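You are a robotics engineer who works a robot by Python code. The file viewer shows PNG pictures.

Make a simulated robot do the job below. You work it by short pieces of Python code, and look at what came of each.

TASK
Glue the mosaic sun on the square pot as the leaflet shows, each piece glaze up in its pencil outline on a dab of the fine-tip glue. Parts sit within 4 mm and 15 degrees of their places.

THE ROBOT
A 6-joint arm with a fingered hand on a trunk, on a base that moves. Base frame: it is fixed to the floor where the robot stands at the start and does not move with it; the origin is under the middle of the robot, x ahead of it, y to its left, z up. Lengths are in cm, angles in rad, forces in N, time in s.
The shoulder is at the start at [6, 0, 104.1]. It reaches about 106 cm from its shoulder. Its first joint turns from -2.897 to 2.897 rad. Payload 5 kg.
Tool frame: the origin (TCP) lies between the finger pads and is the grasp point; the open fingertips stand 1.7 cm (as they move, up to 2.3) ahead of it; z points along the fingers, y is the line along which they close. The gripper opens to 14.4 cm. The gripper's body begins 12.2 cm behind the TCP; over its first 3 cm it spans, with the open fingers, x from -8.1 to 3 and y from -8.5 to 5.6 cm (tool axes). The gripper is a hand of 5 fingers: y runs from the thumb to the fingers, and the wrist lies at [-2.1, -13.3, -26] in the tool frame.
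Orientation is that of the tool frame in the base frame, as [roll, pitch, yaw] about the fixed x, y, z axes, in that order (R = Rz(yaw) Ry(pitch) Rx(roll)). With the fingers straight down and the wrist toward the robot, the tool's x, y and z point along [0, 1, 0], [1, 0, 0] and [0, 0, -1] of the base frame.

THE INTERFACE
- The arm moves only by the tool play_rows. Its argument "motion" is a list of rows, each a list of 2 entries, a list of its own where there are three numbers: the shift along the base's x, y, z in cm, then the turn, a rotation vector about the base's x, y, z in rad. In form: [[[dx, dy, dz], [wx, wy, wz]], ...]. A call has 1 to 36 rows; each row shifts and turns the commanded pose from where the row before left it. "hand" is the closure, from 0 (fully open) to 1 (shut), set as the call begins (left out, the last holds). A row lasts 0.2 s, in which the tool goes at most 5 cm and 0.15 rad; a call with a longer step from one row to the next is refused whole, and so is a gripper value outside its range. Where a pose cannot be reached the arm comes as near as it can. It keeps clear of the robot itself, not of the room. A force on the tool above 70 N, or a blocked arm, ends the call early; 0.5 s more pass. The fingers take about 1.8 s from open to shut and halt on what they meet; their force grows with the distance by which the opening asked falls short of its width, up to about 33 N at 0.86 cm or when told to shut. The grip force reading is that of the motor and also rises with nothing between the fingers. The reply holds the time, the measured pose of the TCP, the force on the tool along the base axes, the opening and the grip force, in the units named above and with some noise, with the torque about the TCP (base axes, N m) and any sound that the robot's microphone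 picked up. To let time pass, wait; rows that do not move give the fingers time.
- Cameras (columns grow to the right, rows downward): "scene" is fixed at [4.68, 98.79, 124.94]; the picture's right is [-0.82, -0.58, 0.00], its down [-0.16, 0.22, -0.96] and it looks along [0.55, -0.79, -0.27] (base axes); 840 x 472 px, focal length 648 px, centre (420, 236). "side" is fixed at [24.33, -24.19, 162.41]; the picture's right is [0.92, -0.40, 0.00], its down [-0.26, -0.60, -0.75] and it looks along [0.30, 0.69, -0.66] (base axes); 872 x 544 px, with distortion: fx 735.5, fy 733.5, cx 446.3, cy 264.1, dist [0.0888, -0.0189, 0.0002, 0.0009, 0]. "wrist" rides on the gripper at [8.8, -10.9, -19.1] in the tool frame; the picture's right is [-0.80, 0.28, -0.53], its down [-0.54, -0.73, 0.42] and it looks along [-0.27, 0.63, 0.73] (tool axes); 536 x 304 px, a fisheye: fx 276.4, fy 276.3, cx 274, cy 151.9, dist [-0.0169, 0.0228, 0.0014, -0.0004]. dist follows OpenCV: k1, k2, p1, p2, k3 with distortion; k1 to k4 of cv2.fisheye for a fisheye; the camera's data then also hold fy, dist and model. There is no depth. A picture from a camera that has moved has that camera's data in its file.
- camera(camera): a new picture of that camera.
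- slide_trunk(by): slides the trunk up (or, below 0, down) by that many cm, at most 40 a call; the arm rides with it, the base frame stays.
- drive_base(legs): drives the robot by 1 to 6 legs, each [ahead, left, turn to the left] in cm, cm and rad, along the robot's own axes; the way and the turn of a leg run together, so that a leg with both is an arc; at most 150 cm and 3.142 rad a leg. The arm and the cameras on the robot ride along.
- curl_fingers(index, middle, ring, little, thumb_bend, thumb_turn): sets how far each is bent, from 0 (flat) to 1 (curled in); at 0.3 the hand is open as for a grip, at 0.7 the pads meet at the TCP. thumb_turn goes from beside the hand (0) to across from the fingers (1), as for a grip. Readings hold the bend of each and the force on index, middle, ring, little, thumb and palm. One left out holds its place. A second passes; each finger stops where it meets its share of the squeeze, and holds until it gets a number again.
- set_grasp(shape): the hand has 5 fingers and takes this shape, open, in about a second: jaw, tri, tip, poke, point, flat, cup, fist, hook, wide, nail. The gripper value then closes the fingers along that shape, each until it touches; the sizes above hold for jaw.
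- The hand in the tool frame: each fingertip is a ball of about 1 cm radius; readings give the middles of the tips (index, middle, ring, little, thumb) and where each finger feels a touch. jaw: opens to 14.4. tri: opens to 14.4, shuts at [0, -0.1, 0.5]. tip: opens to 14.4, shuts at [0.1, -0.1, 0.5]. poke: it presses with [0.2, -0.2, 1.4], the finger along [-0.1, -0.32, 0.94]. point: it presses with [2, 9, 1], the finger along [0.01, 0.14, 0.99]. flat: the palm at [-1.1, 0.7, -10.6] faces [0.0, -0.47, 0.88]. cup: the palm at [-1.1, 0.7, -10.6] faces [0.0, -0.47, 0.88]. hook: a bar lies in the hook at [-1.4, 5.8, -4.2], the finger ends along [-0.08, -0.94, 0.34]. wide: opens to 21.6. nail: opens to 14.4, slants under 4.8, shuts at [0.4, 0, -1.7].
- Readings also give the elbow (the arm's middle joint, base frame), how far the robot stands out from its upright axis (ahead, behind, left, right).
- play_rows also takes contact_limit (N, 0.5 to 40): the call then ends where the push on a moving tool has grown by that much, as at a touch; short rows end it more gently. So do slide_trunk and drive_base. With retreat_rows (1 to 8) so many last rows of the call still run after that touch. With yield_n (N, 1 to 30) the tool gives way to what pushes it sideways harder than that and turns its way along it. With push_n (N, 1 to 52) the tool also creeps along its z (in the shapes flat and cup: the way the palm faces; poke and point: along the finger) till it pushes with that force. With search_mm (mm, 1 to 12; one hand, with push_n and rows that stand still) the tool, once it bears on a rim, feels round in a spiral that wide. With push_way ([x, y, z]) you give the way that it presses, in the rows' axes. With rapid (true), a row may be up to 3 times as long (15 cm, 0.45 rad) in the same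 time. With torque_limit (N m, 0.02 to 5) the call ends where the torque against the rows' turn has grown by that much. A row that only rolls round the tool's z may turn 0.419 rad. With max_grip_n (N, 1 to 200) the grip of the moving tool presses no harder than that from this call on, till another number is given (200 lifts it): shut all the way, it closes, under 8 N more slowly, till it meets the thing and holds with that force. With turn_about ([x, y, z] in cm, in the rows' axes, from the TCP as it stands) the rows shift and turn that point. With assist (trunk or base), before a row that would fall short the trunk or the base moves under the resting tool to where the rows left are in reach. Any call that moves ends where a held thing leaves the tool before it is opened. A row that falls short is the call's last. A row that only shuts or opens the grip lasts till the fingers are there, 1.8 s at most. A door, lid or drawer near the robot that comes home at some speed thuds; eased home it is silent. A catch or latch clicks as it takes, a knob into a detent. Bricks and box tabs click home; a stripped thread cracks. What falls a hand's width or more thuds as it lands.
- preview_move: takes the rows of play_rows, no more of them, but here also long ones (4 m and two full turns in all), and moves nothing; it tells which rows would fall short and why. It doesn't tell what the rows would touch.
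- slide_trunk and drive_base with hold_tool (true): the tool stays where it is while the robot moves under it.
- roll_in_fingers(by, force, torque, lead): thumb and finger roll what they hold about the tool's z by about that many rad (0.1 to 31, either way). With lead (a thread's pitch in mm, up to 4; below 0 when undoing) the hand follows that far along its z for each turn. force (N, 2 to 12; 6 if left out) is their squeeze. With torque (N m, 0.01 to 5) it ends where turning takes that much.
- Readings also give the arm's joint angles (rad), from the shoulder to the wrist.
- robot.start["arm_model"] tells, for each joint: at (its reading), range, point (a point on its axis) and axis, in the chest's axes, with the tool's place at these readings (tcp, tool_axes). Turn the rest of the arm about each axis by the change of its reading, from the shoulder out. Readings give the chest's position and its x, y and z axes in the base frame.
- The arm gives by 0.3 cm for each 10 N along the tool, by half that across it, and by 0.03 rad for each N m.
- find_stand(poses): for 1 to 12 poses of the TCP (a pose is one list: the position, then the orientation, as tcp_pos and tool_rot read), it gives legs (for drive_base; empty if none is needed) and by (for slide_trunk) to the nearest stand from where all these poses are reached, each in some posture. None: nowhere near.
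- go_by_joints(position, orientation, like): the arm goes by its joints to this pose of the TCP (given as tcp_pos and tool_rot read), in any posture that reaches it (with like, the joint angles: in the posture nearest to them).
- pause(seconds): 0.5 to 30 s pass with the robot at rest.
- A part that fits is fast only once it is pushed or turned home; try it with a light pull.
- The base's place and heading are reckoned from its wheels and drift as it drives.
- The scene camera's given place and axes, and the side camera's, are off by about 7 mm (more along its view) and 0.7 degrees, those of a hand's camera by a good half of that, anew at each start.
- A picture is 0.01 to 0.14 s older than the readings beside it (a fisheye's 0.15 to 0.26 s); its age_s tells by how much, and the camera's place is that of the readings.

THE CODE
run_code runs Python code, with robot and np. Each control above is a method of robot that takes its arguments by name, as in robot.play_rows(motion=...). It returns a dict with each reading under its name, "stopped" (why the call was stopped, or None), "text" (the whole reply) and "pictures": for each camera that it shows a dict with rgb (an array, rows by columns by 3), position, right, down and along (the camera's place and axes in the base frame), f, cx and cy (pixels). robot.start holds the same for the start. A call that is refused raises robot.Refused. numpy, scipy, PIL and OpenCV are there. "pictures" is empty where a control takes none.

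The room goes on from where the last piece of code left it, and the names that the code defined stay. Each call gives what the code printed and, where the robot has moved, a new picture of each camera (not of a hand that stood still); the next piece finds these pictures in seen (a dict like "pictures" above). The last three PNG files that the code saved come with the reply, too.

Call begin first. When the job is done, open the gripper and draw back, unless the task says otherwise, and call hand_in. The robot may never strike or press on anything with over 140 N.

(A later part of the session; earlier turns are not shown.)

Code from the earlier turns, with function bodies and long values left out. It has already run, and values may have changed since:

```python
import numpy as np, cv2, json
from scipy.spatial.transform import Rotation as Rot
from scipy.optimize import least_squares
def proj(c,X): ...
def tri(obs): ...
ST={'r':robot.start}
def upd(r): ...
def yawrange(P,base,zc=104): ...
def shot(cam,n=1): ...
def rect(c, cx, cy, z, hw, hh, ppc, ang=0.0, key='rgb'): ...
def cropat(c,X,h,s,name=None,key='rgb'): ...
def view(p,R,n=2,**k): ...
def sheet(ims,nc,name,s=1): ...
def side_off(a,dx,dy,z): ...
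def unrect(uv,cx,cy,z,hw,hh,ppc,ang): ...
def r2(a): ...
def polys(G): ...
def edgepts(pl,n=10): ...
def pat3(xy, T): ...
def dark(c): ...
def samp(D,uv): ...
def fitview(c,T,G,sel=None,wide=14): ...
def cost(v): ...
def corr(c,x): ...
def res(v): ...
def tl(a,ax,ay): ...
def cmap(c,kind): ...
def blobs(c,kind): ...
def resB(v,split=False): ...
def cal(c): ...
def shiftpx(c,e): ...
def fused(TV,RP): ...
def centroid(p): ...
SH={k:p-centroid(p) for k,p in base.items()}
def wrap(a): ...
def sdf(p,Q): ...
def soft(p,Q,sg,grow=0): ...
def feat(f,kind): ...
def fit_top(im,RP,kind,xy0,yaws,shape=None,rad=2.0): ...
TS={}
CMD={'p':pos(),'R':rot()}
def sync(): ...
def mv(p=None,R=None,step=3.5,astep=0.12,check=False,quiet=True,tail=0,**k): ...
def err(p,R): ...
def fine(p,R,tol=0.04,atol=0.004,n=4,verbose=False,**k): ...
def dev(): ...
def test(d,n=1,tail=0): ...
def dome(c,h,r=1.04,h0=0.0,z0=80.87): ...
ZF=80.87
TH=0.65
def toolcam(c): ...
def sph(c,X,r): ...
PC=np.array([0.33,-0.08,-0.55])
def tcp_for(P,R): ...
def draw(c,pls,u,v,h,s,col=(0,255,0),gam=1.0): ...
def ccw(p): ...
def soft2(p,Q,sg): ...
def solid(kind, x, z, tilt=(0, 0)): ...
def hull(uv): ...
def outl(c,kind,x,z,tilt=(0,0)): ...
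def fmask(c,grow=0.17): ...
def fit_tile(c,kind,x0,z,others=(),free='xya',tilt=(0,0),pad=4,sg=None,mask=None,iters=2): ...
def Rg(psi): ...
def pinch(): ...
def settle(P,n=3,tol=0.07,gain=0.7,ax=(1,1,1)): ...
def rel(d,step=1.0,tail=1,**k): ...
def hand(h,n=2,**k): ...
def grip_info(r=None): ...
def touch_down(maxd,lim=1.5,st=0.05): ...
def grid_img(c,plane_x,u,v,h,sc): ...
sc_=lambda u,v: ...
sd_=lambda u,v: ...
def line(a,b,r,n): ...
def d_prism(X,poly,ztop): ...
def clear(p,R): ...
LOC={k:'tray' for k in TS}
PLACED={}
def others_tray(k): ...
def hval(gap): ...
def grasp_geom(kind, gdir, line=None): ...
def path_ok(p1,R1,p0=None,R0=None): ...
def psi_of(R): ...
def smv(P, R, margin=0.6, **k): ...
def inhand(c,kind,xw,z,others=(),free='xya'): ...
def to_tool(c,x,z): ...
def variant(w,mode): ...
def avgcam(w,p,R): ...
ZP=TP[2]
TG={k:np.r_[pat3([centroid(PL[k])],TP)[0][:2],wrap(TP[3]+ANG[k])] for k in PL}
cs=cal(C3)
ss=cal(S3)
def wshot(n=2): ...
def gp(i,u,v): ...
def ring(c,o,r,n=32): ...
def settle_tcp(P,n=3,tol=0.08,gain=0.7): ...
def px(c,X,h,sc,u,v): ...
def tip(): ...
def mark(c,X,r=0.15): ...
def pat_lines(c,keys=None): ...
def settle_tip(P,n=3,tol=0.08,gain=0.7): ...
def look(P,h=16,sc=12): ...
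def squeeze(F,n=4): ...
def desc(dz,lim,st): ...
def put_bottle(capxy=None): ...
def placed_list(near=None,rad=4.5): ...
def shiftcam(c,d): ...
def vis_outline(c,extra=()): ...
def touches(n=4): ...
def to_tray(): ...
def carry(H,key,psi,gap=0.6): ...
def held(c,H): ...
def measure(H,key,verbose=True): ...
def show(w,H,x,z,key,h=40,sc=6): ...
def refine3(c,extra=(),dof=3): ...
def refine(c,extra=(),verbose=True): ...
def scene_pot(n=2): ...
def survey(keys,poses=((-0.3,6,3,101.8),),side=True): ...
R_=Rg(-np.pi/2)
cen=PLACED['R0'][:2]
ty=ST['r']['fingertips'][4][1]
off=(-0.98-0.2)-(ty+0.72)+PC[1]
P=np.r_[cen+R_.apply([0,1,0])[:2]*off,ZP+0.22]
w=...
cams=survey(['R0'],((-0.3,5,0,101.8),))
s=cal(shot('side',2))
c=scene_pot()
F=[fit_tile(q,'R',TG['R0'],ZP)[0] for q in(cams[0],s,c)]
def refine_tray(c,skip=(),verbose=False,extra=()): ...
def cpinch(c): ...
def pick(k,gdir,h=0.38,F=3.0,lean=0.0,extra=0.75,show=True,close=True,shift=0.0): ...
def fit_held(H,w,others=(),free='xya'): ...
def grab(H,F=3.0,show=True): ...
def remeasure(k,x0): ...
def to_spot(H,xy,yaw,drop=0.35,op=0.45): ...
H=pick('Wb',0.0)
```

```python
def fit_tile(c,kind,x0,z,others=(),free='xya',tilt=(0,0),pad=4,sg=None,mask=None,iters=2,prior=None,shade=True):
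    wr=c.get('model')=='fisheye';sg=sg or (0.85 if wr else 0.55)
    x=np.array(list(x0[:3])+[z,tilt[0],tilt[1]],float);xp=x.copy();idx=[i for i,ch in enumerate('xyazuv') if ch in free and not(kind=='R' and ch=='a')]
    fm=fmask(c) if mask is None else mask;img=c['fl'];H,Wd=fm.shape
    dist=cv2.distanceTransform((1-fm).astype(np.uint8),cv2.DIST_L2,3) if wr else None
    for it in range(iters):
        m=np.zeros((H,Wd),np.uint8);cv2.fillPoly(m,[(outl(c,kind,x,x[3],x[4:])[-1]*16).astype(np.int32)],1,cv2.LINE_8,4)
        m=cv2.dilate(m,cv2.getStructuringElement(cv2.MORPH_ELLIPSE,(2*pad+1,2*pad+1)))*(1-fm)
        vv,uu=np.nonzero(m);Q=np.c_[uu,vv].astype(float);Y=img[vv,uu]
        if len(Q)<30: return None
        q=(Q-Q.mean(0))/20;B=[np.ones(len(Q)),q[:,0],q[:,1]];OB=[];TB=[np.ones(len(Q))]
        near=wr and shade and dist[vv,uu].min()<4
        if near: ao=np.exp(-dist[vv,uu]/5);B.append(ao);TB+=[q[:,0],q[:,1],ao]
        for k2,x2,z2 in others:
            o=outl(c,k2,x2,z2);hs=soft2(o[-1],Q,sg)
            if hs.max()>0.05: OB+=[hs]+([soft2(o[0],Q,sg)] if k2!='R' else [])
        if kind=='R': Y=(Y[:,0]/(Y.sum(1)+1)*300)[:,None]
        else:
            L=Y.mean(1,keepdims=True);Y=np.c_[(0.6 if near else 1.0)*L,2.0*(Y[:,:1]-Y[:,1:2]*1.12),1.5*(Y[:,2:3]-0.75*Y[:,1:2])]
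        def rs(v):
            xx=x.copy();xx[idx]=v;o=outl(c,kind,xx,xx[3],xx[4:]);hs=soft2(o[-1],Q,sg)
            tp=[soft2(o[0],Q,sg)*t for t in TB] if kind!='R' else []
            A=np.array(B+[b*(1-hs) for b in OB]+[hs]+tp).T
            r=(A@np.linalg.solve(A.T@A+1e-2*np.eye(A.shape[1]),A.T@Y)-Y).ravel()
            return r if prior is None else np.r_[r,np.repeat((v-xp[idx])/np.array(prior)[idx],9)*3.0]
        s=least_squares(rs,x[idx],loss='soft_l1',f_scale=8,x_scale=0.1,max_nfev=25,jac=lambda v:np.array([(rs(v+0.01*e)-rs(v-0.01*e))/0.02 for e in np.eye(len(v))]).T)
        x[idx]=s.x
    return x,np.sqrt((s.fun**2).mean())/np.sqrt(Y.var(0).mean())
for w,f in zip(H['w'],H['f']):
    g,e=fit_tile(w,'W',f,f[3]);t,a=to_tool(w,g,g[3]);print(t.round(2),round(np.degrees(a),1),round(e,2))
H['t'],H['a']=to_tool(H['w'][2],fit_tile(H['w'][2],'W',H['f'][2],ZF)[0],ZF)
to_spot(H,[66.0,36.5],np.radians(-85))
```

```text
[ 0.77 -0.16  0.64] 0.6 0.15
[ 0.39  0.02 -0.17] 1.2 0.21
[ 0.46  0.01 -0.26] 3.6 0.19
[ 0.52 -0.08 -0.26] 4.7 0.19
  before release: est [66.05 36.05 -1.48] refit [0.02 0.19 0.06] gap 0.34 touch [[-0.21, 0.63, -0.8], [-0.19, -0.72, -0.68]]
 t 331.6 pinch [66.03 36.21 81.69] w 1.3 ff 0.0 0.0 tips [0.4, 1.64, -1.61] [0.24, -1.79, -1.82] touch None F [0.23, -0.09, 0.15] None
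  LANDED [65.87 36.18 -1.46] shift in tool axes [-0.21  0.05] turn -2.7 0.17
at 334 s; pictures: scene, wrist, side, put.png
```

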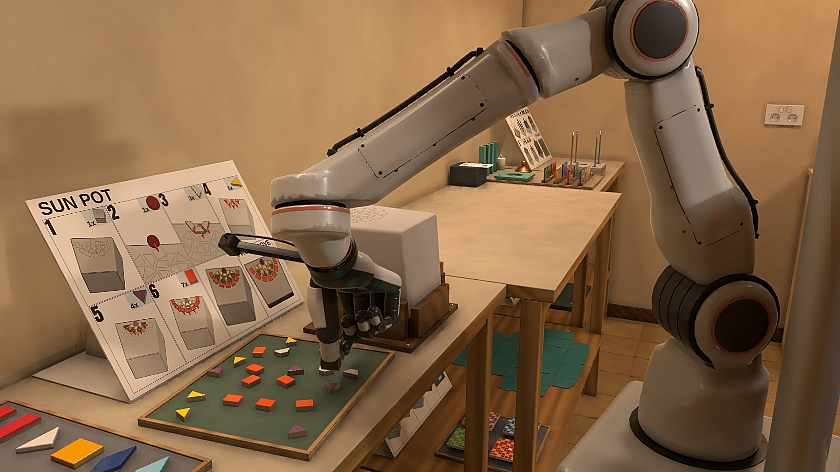

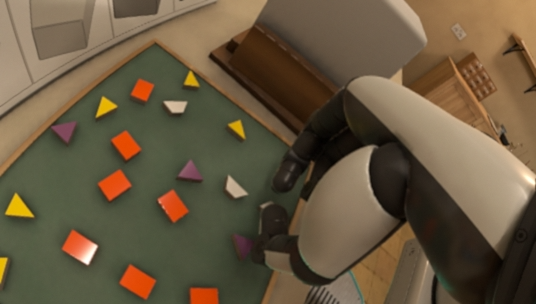

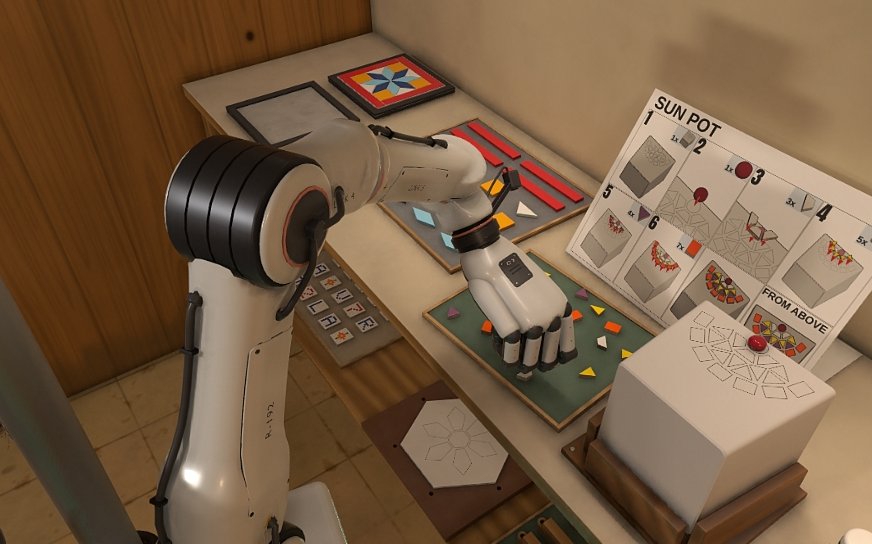

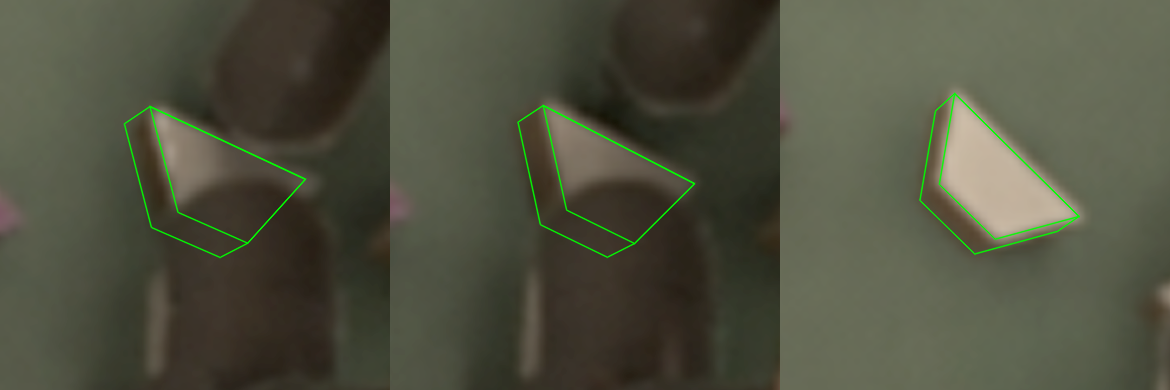

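```python
H=pick('Oc',np.pi,F=4.0,shift=0.3)
smv([58,48,95],Rg(0.2));mv([42,62,112],Rg(0.6),check=True);mv([22,76,118],Rg(0.65),check=True,tail=2);grip_info()
ims=[];Wv=[]
for a in (0.65,-0.3):
    if a!=0.65: mv([26,72,117],Rg(a),check=True,tail=2);grip_info()
    c=cal(shot('scene',2));w=wshot(2);Wv.append((c,w));ims.append(draw(c,[],*proj(c,pinch())[0],55,7,gam=0.7))
    upd(robot.pause(seconds=10));grip_info()
    c=cal(shot('scene',2));w=wshot(2);Wv.append((c,w));ims.append(draw(c,[],*proj(c,pinch())[0],55,7,gam=0.7))
sheet(ims,2,'a.png')
```

```text
Oc psi -45 hover fit [ 0.02 -0.    0.01] 0.11 w 1.48
  low fit 0 [ 0.02 -0.01 -0.  ] 0.13 off [-0.03 -0.12  0.04] h 0.43 ff [0.0, 0.0, 0.0, 0.0, 0.0, 0.0]
 t 338.7 pinch [61.42 45.08 81.24] w 0.86 ff 3.8 4.1 tips [0.46, 1.35, -1.54] [0.3, -1.7, -1.68] touch [[-0.19, 0.67, -0.76], [-0.24, -0.88, -0.76]] F [-0.05, 0.17, 0.47] None
  closed fit [ 0.08 -0.14  0.04] 0.1 tool [-0.03 -0.05 -0.21] turn in grip 2
 t 340.0 pinch [61.37 44.89 83.21] w 0.84 ff 3.7 3.6 tips [0.46, 1.35, -1.54] [0.3, -1.7, -1.68] touch [[-0.26, 0.66, -0.71], [-0.24, -0.96, -0.61]] F [0.25, -0.35, -0.09] None
  lifted fit 0.1 tool [-0.02 -0.08 -0.21] turn 2 tilt [1. 1.] 0.1
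 t 346.6 pinch [ 21.79  75.98 118.35] w 0.85 ff 3.6 3.5 tips [0.43, 1.48, -1.48] [0.3, -1.7, -1.68] touch [[-0.13, 0.75, -0.68], [-0.28, -0.88, -0.73]] F [-0.71, -0.21, 0.6] None
 t 356.6 pinch [ 21.78  76.03 118.38] w 0.84 ff 4.3 4.2 tips [0.43, 1.48, -1.48] [0.25, -1.62, -1.84] touch [[-0.2, 0.83, -0.65], [-0.37, -0.74, -0.76]] F [0.02, 0.0, -0.12] None
Traceback (most recent call last):
  File "code55", line 6, in <module>
    if a!=0.65: mv([26,72,117],Rg(a),check=True,tail=2);grip_info()
                ~~^^^^^^^^^^^^^^^^^^^^^^^^^^^^^^^^^^^^^
  File "code22", line 9, in mv
    if 'would fall short' in t: raise RuntimeError('PREVIEW '+t)
                                ^^^^^^^^^^^^^^^^^^^^^^^^^^^^^^^^
RuntimeError: PREVIEW would fall short: row 8 (row 8: joint 5 at its end (1 is at the shoulder); short by 0.5 cm and 0.122 rad; the last pose is in reach with the trunk moved by 10.0 cm; with assist the robot looks for a place from which the rows are in reach)
fingertips at the last pose, as now bent (base frame): [[27.7, 71.7, 118.5], [25.2, 70.8, 124.8], [24.1, 68.6, 125.8], [23.5, 67.1, 126.5], [24.6, 72.4, 118.7]]
at 357 s; pictures: scene, wrist, side, pick.png
```

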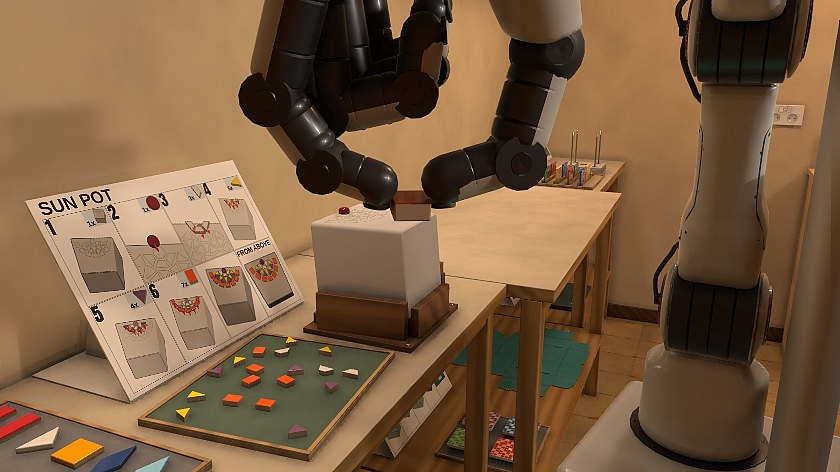

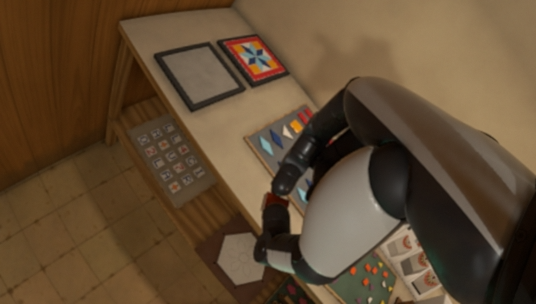

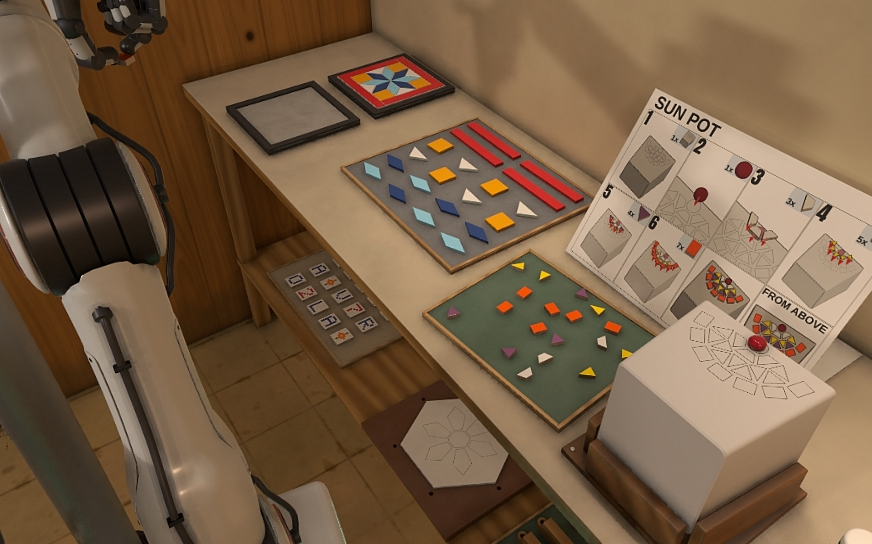

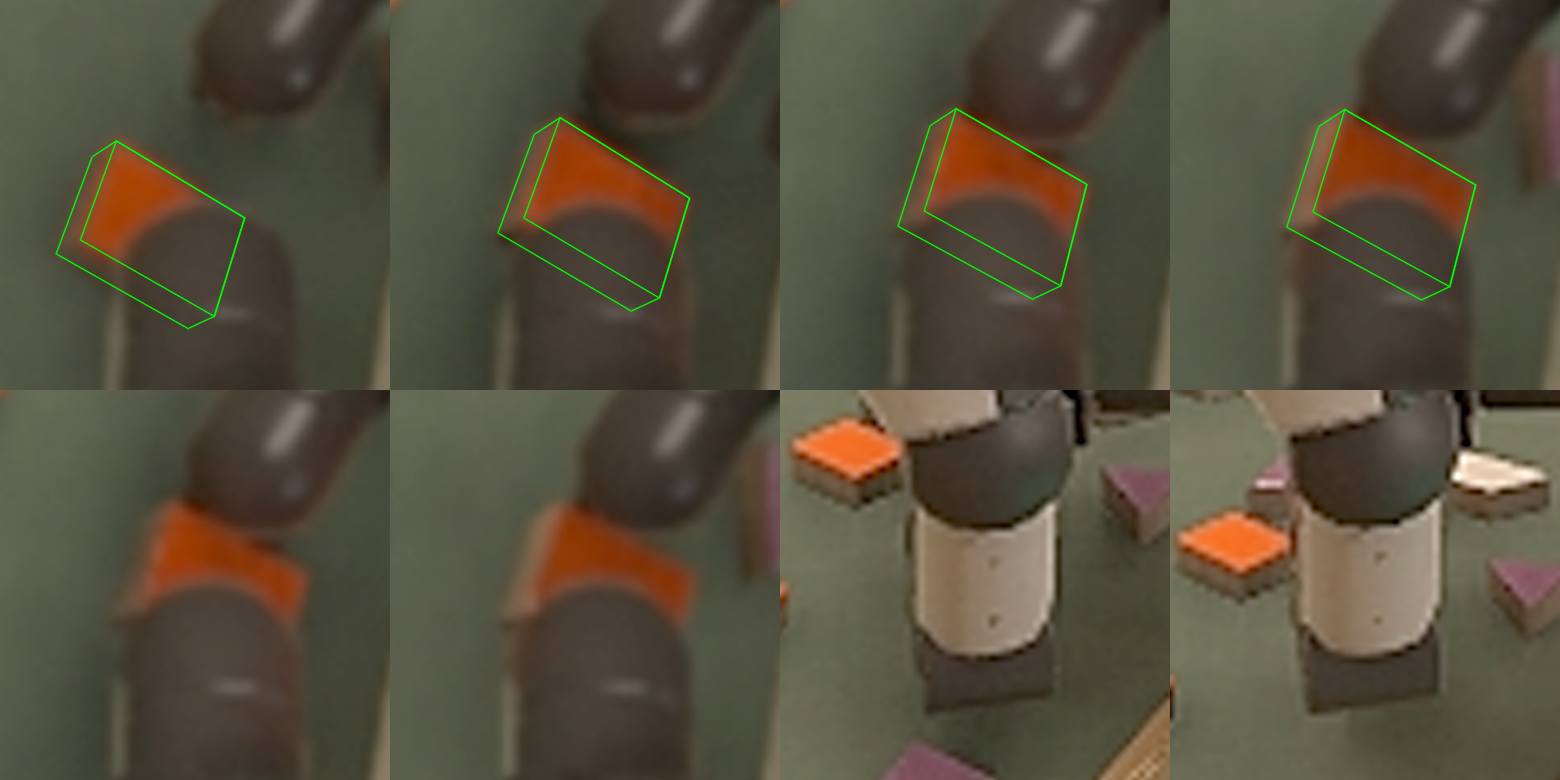

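```python
sheet(ims,2,'a.png')
for c,w in Wv:
    f,e=fit_held(H,w,free='xyauv');print(to_tool(w,f,f[3]),np.degrees(f[4:]),e)
mv([42,62,110],Rg(0.6),check=True);smv([60,46,92],Rg(0.1),step=4)
to_spot(H,[61.5,45.3],np.radians(180))
```

```text
(array([ 0.05 , -0.152, -0.217]), np.float64(-3.081772705752817)) [-1.136  5.543] 0.21618793078628573
(array([-0.027, -0.158, -0.216]), np.float64(-2.9977488738631672)) [1.463 5.693] 0.21441576365496806
  before release: est [61.58 45.   -3.14] refit [ 0.11 -0.14  0.1 ] gap 0.39 touch [[-0.17, 0.81, -0.71], [-0.39, -0.78, -0.71]]
 t 365.6 pinch [61.59 45.36 81.67] w 1.48 ff 0.1 0.1 tips [0.44, 1.86, -1.66] [0.32, -1.9, -1.83] touch None F [0.11, -0.1, -0.2] None
  LANDED [61.57 44.89 -3.06] shift in tool axes [ 0.02 -0.13] turn -1.6 0.13
at 368 s; pictures: scene, wrist, side, a.png, put.png
```

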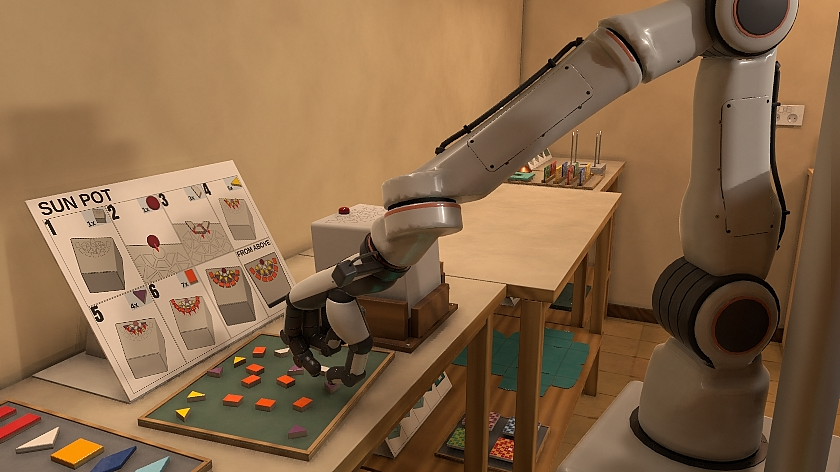

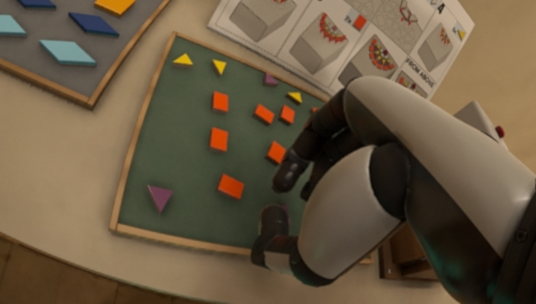

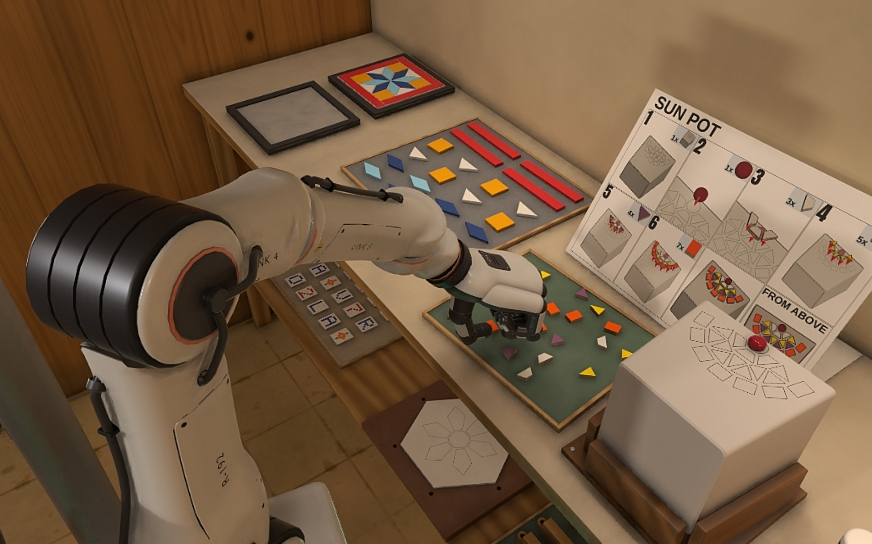

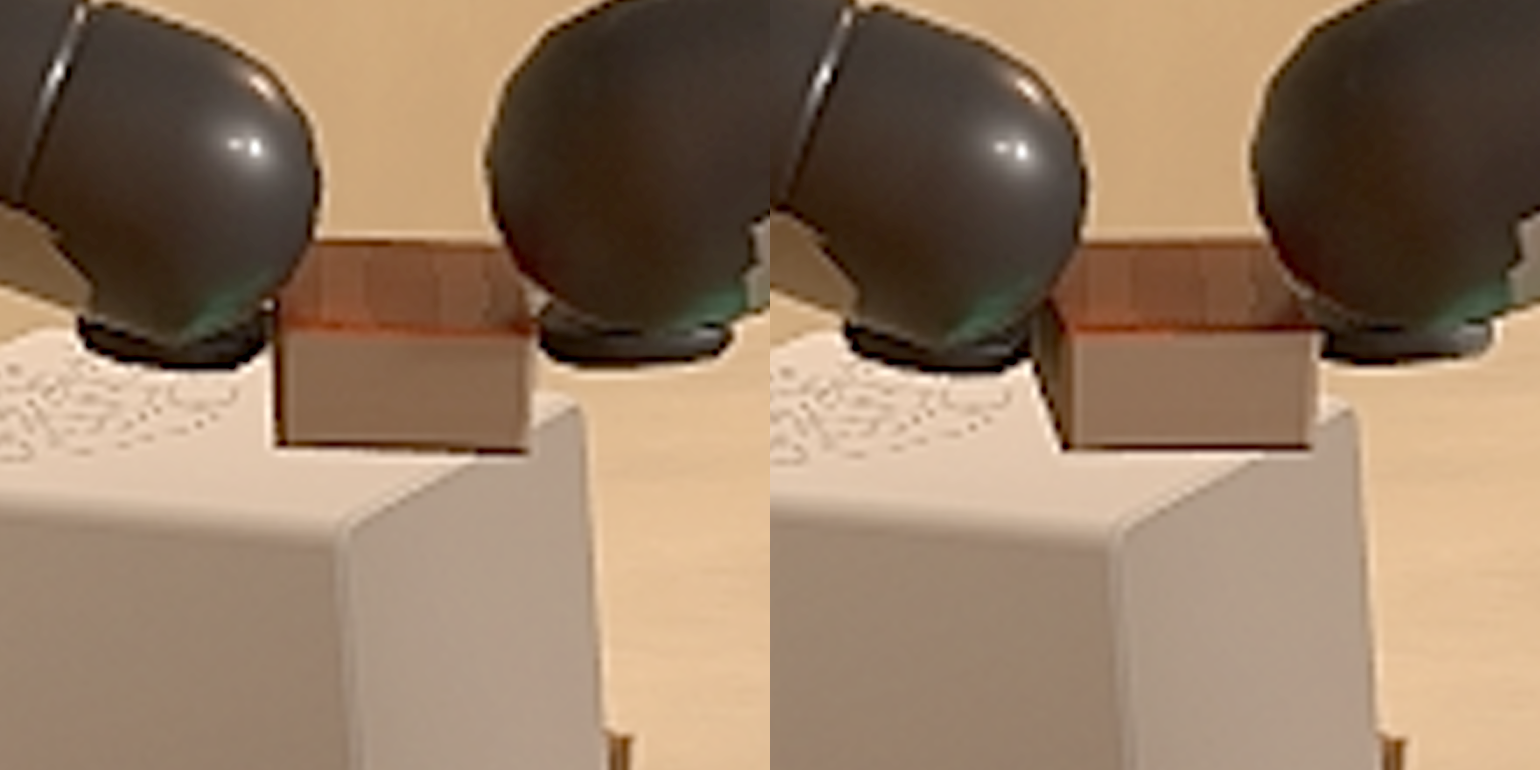

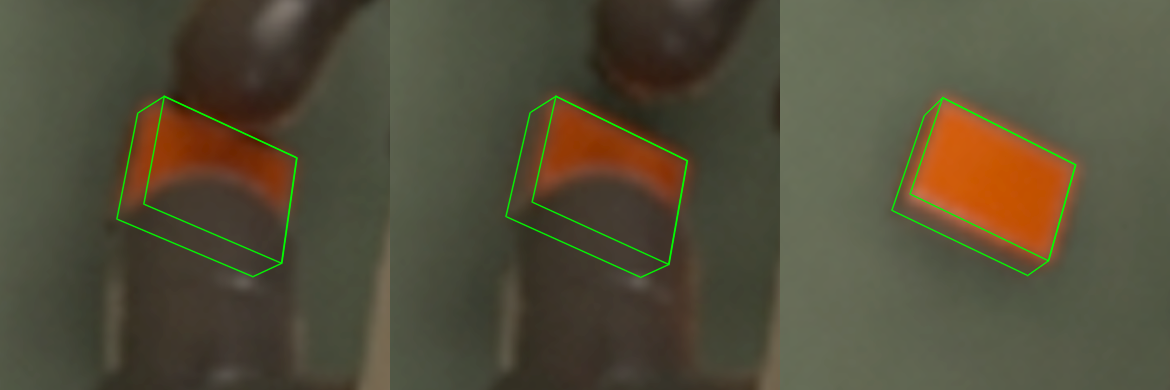

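```python
TH=0.69;ZF=80.84
import inspect
def fit_hand(H,w,T,others=(),zs=0.06):
    # joint fit of the held piece: picture + the two touch points + weak priors
    kind=H['kind'];x0,z0=held(w,H);x=np.array([x0[0],x0[1],x0[2],z0,*H.get('tilt',(0,0))]);xp=x.copy();xp[4:]=0
    fm=fmask(w);img=w['fl'];dist=cv2.distanceTransform((1-fm).astype(np.uint8),cv2.DIST_L2,3);sg=0.85
    TW=None if T is None else w['tcp']+w['R'].apply(T)
    for it in range(2):
        m=np.zeros_like(fm);cv2.fillPoly(m,[(outl(w,kind,x,x[3],x[4:])[-1]*16).astype(np.int32)],1,cv2.LINE_8,4)
        m=cv2.dilate(m,cv2.getStructuringElement(cv2.MORPH_ELLIPSE,(7,7)))*(1-fm)
        vv,uu=np.nonzero(m);Q=np.c_[uu,vv].astype(float);Y=img[vv,uu];q=(Q-Q.mean(0))/20;ao=np.exp(-dist[vv,uu]/5)
        B=[np.ones(len(Q)),q[:,0],q[:,1],ao];TB=list(B);OB=[]
        for k2,x2,z2 in others:
            o=outl(w,k2,x2,z2);hs=soft2(o[-1],Q,sg)
            if hs.max()>0.05: OB+=[hs]+([soft2(o[0],Q,sg)] if k2!='R' else [])
        Y=np.c_[0.6*Y.mean(1),2.0*(Y[:,0]-Y[:,1]*1.12),1.5*(Y[:,2]-0.75*Y[:,1])]
        def parts(xx):
            o=outl(w,kind,xx,xx[3],xx[4:]);hs=soft2(o[-1],Q,sg);tp=soft2(o[0],Q,sg)
            A=np.array(B+[b*(1-hs) for b in OB]+[hs]+[tp*t for t in TB]).T
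            r=(A@np.linalg.solve(A.T@A+1e-2*np.eye(A.shape[1]),A.T@Y)-Y).ravel()
            c=np.zeros(2)
            if TW is not None:
                Rt=Rot.from_euler('z',xx[2])*Rot.from_rotvec([xx[4],xx[5],0]);L=Rt.inv().apply(TW-[xx[0],xx[1],xx[3]+TH/2]);c=sdf(SH[kind],L[:,:2]).max(1)
            return r,c
        def rs(xx):
            r,c=parts(xx);p=np.r_[(xx-xp)/[0.25,0.25,0.2,zs,0.1,0.1],(c[0]-c[1])/0.09,(c[0]+c[1])/0.2]
            return np.r_[r,np.repeat(p,9)*4.0]
        s=least_squares(rs,x,loss='soft_l1',f_scale=8,x_scale=0.1,max_nfev=25,jac=lambda v:np.array([(rs(v+0.01*e)-rs(v-0.01*e))/0.02 for e in np.eye(6)]).T);x=s.x
    r,c=parts(x);return x,np.sqrt((r**2).mean())/np.sqrt(Y.var(0).mean()),c
def update_hand(H,w,T,others=(),tag=''):
    f,e,c=fit_hand(H,w,T,others);t,a=to_tool(w,f,f[3]);print('  %s in hand'%tag,t.round(2),'turn',round(np.degrees(wrap(a+H['gdir']))),'tilt',np.degrees(f[4:]).round(),'res',round(e,2),c.round(2),'T',None if T is None else T.round(2).tolist())
    H['t']=np.r_[t[:2],0.5*(t[2]+H['t'][2])];H['a']=a;H['tilt']=tuple(f[4:]);return f
def grab(H,F=3.0,show=True):
    k,kind=H['k'],H['kind']
    hand(1.0,n=4,max_grip_n=F);grip_info()
    w2=refine_tray(wshot(),[k]);f2,e=fit_tile(w2,kind,H['f'][1],ZF,others_tray(k));H['h']=cpinch(w2)[2]-ZF
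    H['t'],H['a']=to_tool(w2,f2,ZF);c2=cal(shot('scene',1));print('  closed fit',(f2[:3]-TS[k]).round(2),round(e,2),'tool',H['t'].round(2),'turn in grip',round(np.degrees(wrap(H['a']+H['gdir']))))
    oth=others_tray(k);rel([0,0,2.0],step=0.6,tail=1);LOC[k]='hand'
    r=ST['r'];H['ok']=not(min(r['finger forces'][0],r['finger forces'][4])<1 or r['width']<H['wd']-1.35)
    if not H['ok']: print('  NOT HELD?');grip_info()
    T=touches(3);w3=wshot(3);f3=update_hand(H,w3,T,[(j[0],TS[j],ZF) for j in TS if LOC[j]=='tray'],'lifted')
    H['w']+=[w2,w3];H['f']+=[f2,f3];c3=cal(shot('scene',1))
    if show: sheet([draw(w,outl(w,kind,f,f[3],f[4:]),272,203,30,6.5,gam=0.7) for w,f in zip(H['w'],H['f'])]+[draw(w,[],272,203,30,6.5,gam=0.7) for w in H['w'][2:]]+[draw(c,[],*proj(c,np.r_[f[:2],f[3]+1])[0],30,6.5,gam=0.7) for c,f in((c2,f2),(c3,f3))],4,'pick.png')
def to_spot(H,xy,yaw,drop=0.35,op=0.45,wait=0):
    k=H['k'];psi=wrap(yaw-H['a']);R=Rg(psi)*Rot.from_rotvec([0,H['lean'],0])
    P=np.r_[xy,ZF+drop]-R.apply(H['t'])+R.apply(PC)
    smv(P+[0,0,2],R,astep=0.14)
    if wait: upd(robot.pause(seconds=wait))
    rel([0,0,-1.85],step=0.6)
    for i in range(3):
        w=wshot(2);x,z=held(w,H);w=refine_tray(w,extra=[(H['kind'],x,z)]);x,z=held(w,H)
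        if abs(z-ZF-drop)<0.07 or i==2: break
        rel([0,0,(ZF+drop-z)*0.8])
    T=touches(3);f=update_hand(H,w,T,[(j[0],TS[j],ZF) for j in TS if LOC[j]=='tray'],'before release');c0=cal(shot('scene',2));print('   gap',round(f[3]-ZF,2))
    wd=ST['r']['width'];hand(1-(wd+0.15+op)/14.4,n=2);w1=refine_tray(wshot(2),[k])
    rel([0,0,2],step=0.7,tail=0)
    w2,f2,e=remeasure(k,f);d=f2[:3]-f[:3];d[2]=wrap(d[2]);print('  LANDED',TS[k].round(2),'shift in tool axes',R.inv().apply([d[0],d[1],0])[:2].round(2),'turn',round(np.degrees(d[2]),1),round(e,2))
    sheet([draw(q,outl(q,H['kind'],g,g[3],g[4:]),*proj(q,np.r_[g[:2],g[3]])[0],30,6.5,gam=0.7) for q,g in((w,f),(w1,f2),(w2,f2),(c0,f))],4,'put.png')
H=pick('Wb',np.pi/2,F=3.5,h=0.4)
if H['ok']: to_spot(H,[65.8,37.0],np.radians(-90),wait=5)
```

```text
Wb psi 6 hover fit [-0.   -0.   -0.04] 0.16 w 2.22
  low fit 3 [-0.01 -0.01 -0.02] 0.19 off [-0.01 -0.01 -0.05] h 0.35 ff [0.1, 0.0, 0.1, 0.0, 5.4, 0.1]
 t 375.5 pinch [65.94 35.71 81.15] w 1.78 ff 3.2 7.3 tips [0.38, 1.9, -1.64] [0.32, -2.01, -1.75] touch [[0.14, 1.18, -0.72], [0.23, -2.15, -0.87]] F [0.46, 0.32, 4.56] None
  closed fit [ 0.16 -0.05 -0.05] 0.21 tool [ 0.68  0.07 -0.21] turn in grip -3
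  lifted in hand [ 0.74 -0.06 -0.24] turn -2 tilt [4. 7.] res 0.22 [0.04 0.03] T [[0.1, 1.21, -0.7], [0.19, -1.28, -0.72]]
  before release in hand [ 0.72 -0.01 -0.25] turn -3 tilt [2. 5.] res 0.21 [0.05 0.04] T [[0.04, 1.23, -0.72], [0.2, -1.3, -0.78]]
   gap 0.4
  LANDED [65.94 36.55 -1.61] shift in tool axes [-0.07 -0.1 ] turn -0.9 0.15
at 388 s; pictures: scene, wrist, side, pick.png, put.png
```

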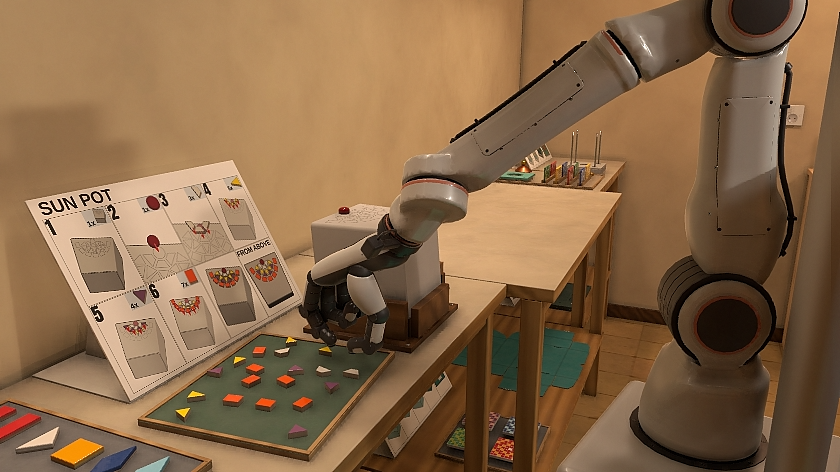

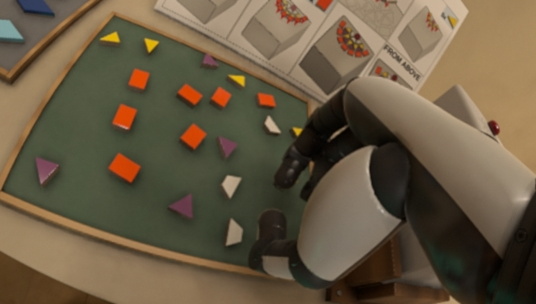

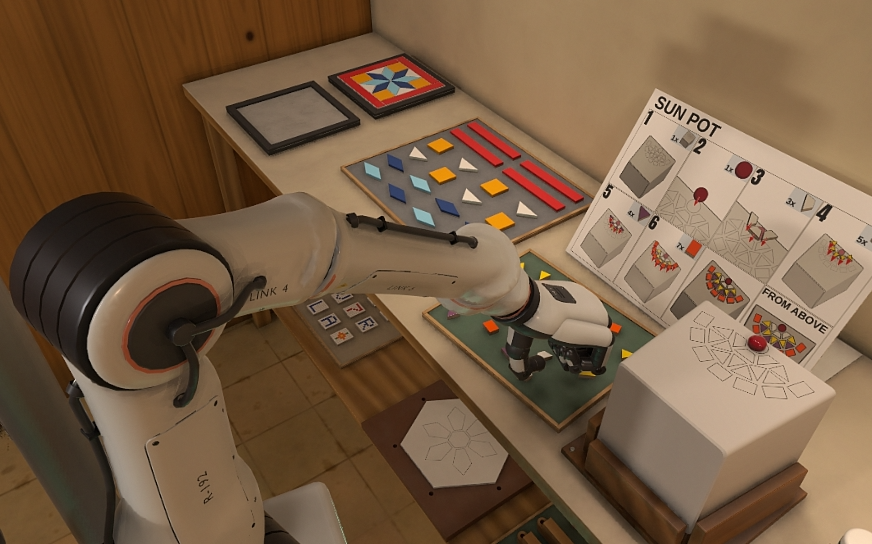

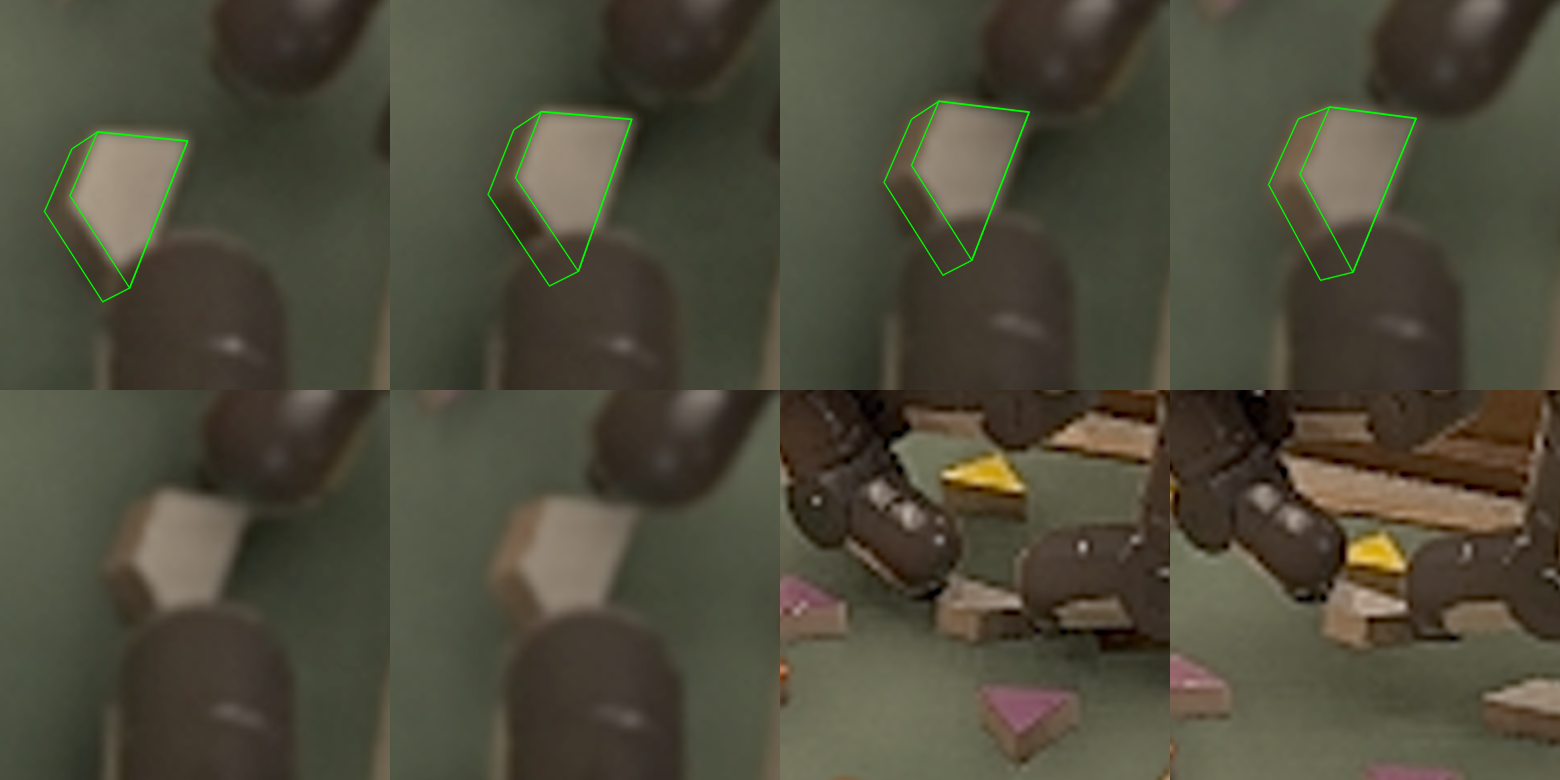

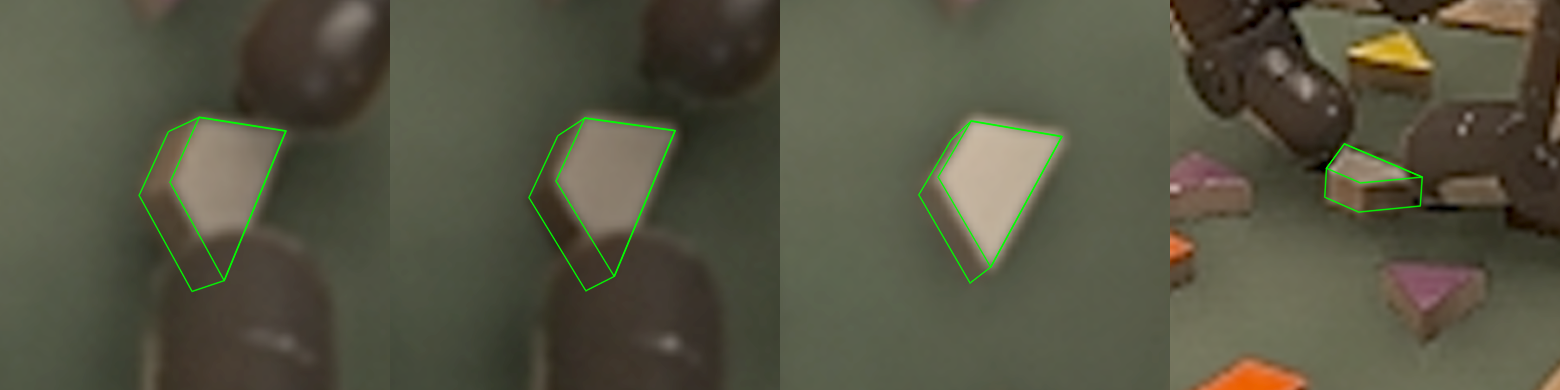

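```python
def tpoly(k,x): return SH[k[0]]@r2(x[2]).T+x[:2]
def pdist(A,B):
    return max(sdf(ccw(A),B).min(0).max(),sdf(ccw(B),A).min(0).max())
def footprint(k,gdir,shift=0.0,extra=0.75):
    gc,wd=grasp_geom(k[0],gdir);gc=gc+shift*np.array([-np.sin(gdir),np.cos(gdir)]);psi=TS[k][2]+gdir;o=TS[k][:2]+r2(TS[k][2])@gc
    y=np.array([np.cos(psi),np.sin(psi)]);x=np.array([-y[1],y[0]]);a=wd/2+extra/2
    P=lambda L:np.array([o+u*x+v*y for u,v in L])
    FI=P([(-0.8,a-.4),(0.8,a-.4),(0.8,a+2.0),(-0.8,a+2.0)]);FT=P([(-0.8,-a+.4),(0.8,-a+.4),(1.0,-a-4.6),(-1.3,-a-4.6)])
    d=[(round(float(min(pdist(FI,tpoly(j,TS[j])),pdist(FT,tpoly(j,TS[j])))),2),j) for j in TS if j!=k and LOC[j]=='tray']
    R=Rg(wrap(psi));return round(np.degrees(wrap(psi))),min(d) if d else None,clear(tcp_for(np.r_[o,ZF+0.35],R),R).round(1)
LOC['Ra']='pot'
w=refine_tray(wshot(2),['Wc','Wb']);f,e=fit_tile(w,'W',TS['Wc'],ZF);print(f[:3]-TS['Wc'],e);TS['Wc']=f[:3].copy()
print('rim',tri([(ss,(423,313)),(cs,(308.5,455.5))]),tri([(ss,(530,249.3)),(cs,(138,419.5))]))
GD=np.arctan2(-0.874,-0.486)
print(grasp_geom('W',GD),footprint('Wc',GD),footprint('Wb',np.pi/2),footprint('Wa',0,0.3))
```

```text
[-0.286  0.047  0.023] 0.20484480952452797
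rim (array([53.327, 52.142, 80.75 ]), [[-0.3, 0.4], [-0.5, -0.4]]) (array([76.046, 59.274, 80.782]), [[-0.1, 0.1], [-0.2, -0.1]])
(array([0.127, 0.228]), np.float64(2.12112276290885)) (-15, (1.48, 'Wb'), array([ 6.6,  4.6, 16.5])) (-2, (0.08, 'Wc'), array([ 7. ,  4.9, 12.3])) (-28, (-0.13, 'Pb'), array([4.1, 1.7, 5.3]))
at 388 s; pictures: none, as the robot has not moved
```

```python
H=pick('Wc',GD,F=3.5,h=0.38)
if H['ok']: to_spot(H,[61.5,34.0],np.radians(110),drop=0.12,wait=5)
import shutil;shutil.copy('pick.png','pick0.png')
```

```text
Wc psi -15 hover fit [0.04 0.07 0.01] 0.18 w 2.26
  low fit 0 [0.03 0.04 0.02] 0.23 off [-0.   -0.09  0.05] h 0.43 ff [0.1, 0.1, 0.0, 0.0, 0.0, 0.0]
 t 393.1 pinch [61.82 34.42 81.37] w 1.35 ff 3.0 3.0 tips [0.42, 1.55, -1.65] [0.3, -1.92, -1.77] touch [[0.21, 0.98, -0.69], [0.53, -1.19, -0.65]] F [0.06, -0.09, 0.33] None
  closed fit [ 0.11  0.2  -0.1 ] 0.2 tool [ 0.49  0.16 -0.05] turn in grip -6
  lifted in hand [ 0.49  0.11 -0.05] turn -8 tilt [ 2. -3.] res 0.17 [0.08 0.05] T [[0.3, 1.0, -0.59], [0.47, -1.17, -0.67]]
  before release in hand [ 0.48  0.17 -0.07] turn -6 tilt [2. 3.] res 0.19 [0.03 0.03] T [[0.32, 1.0, -0.58], [0.51, -1.18, -0.69]]
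   gap 0.2
  LANDED [61.53 33.6   1.93] shift in tool axes [-0.04 -0.19] turn -1.3 0.18
at 406 s; pictures: scene, wrist, side, pick.png, put.png, pick0.png
```

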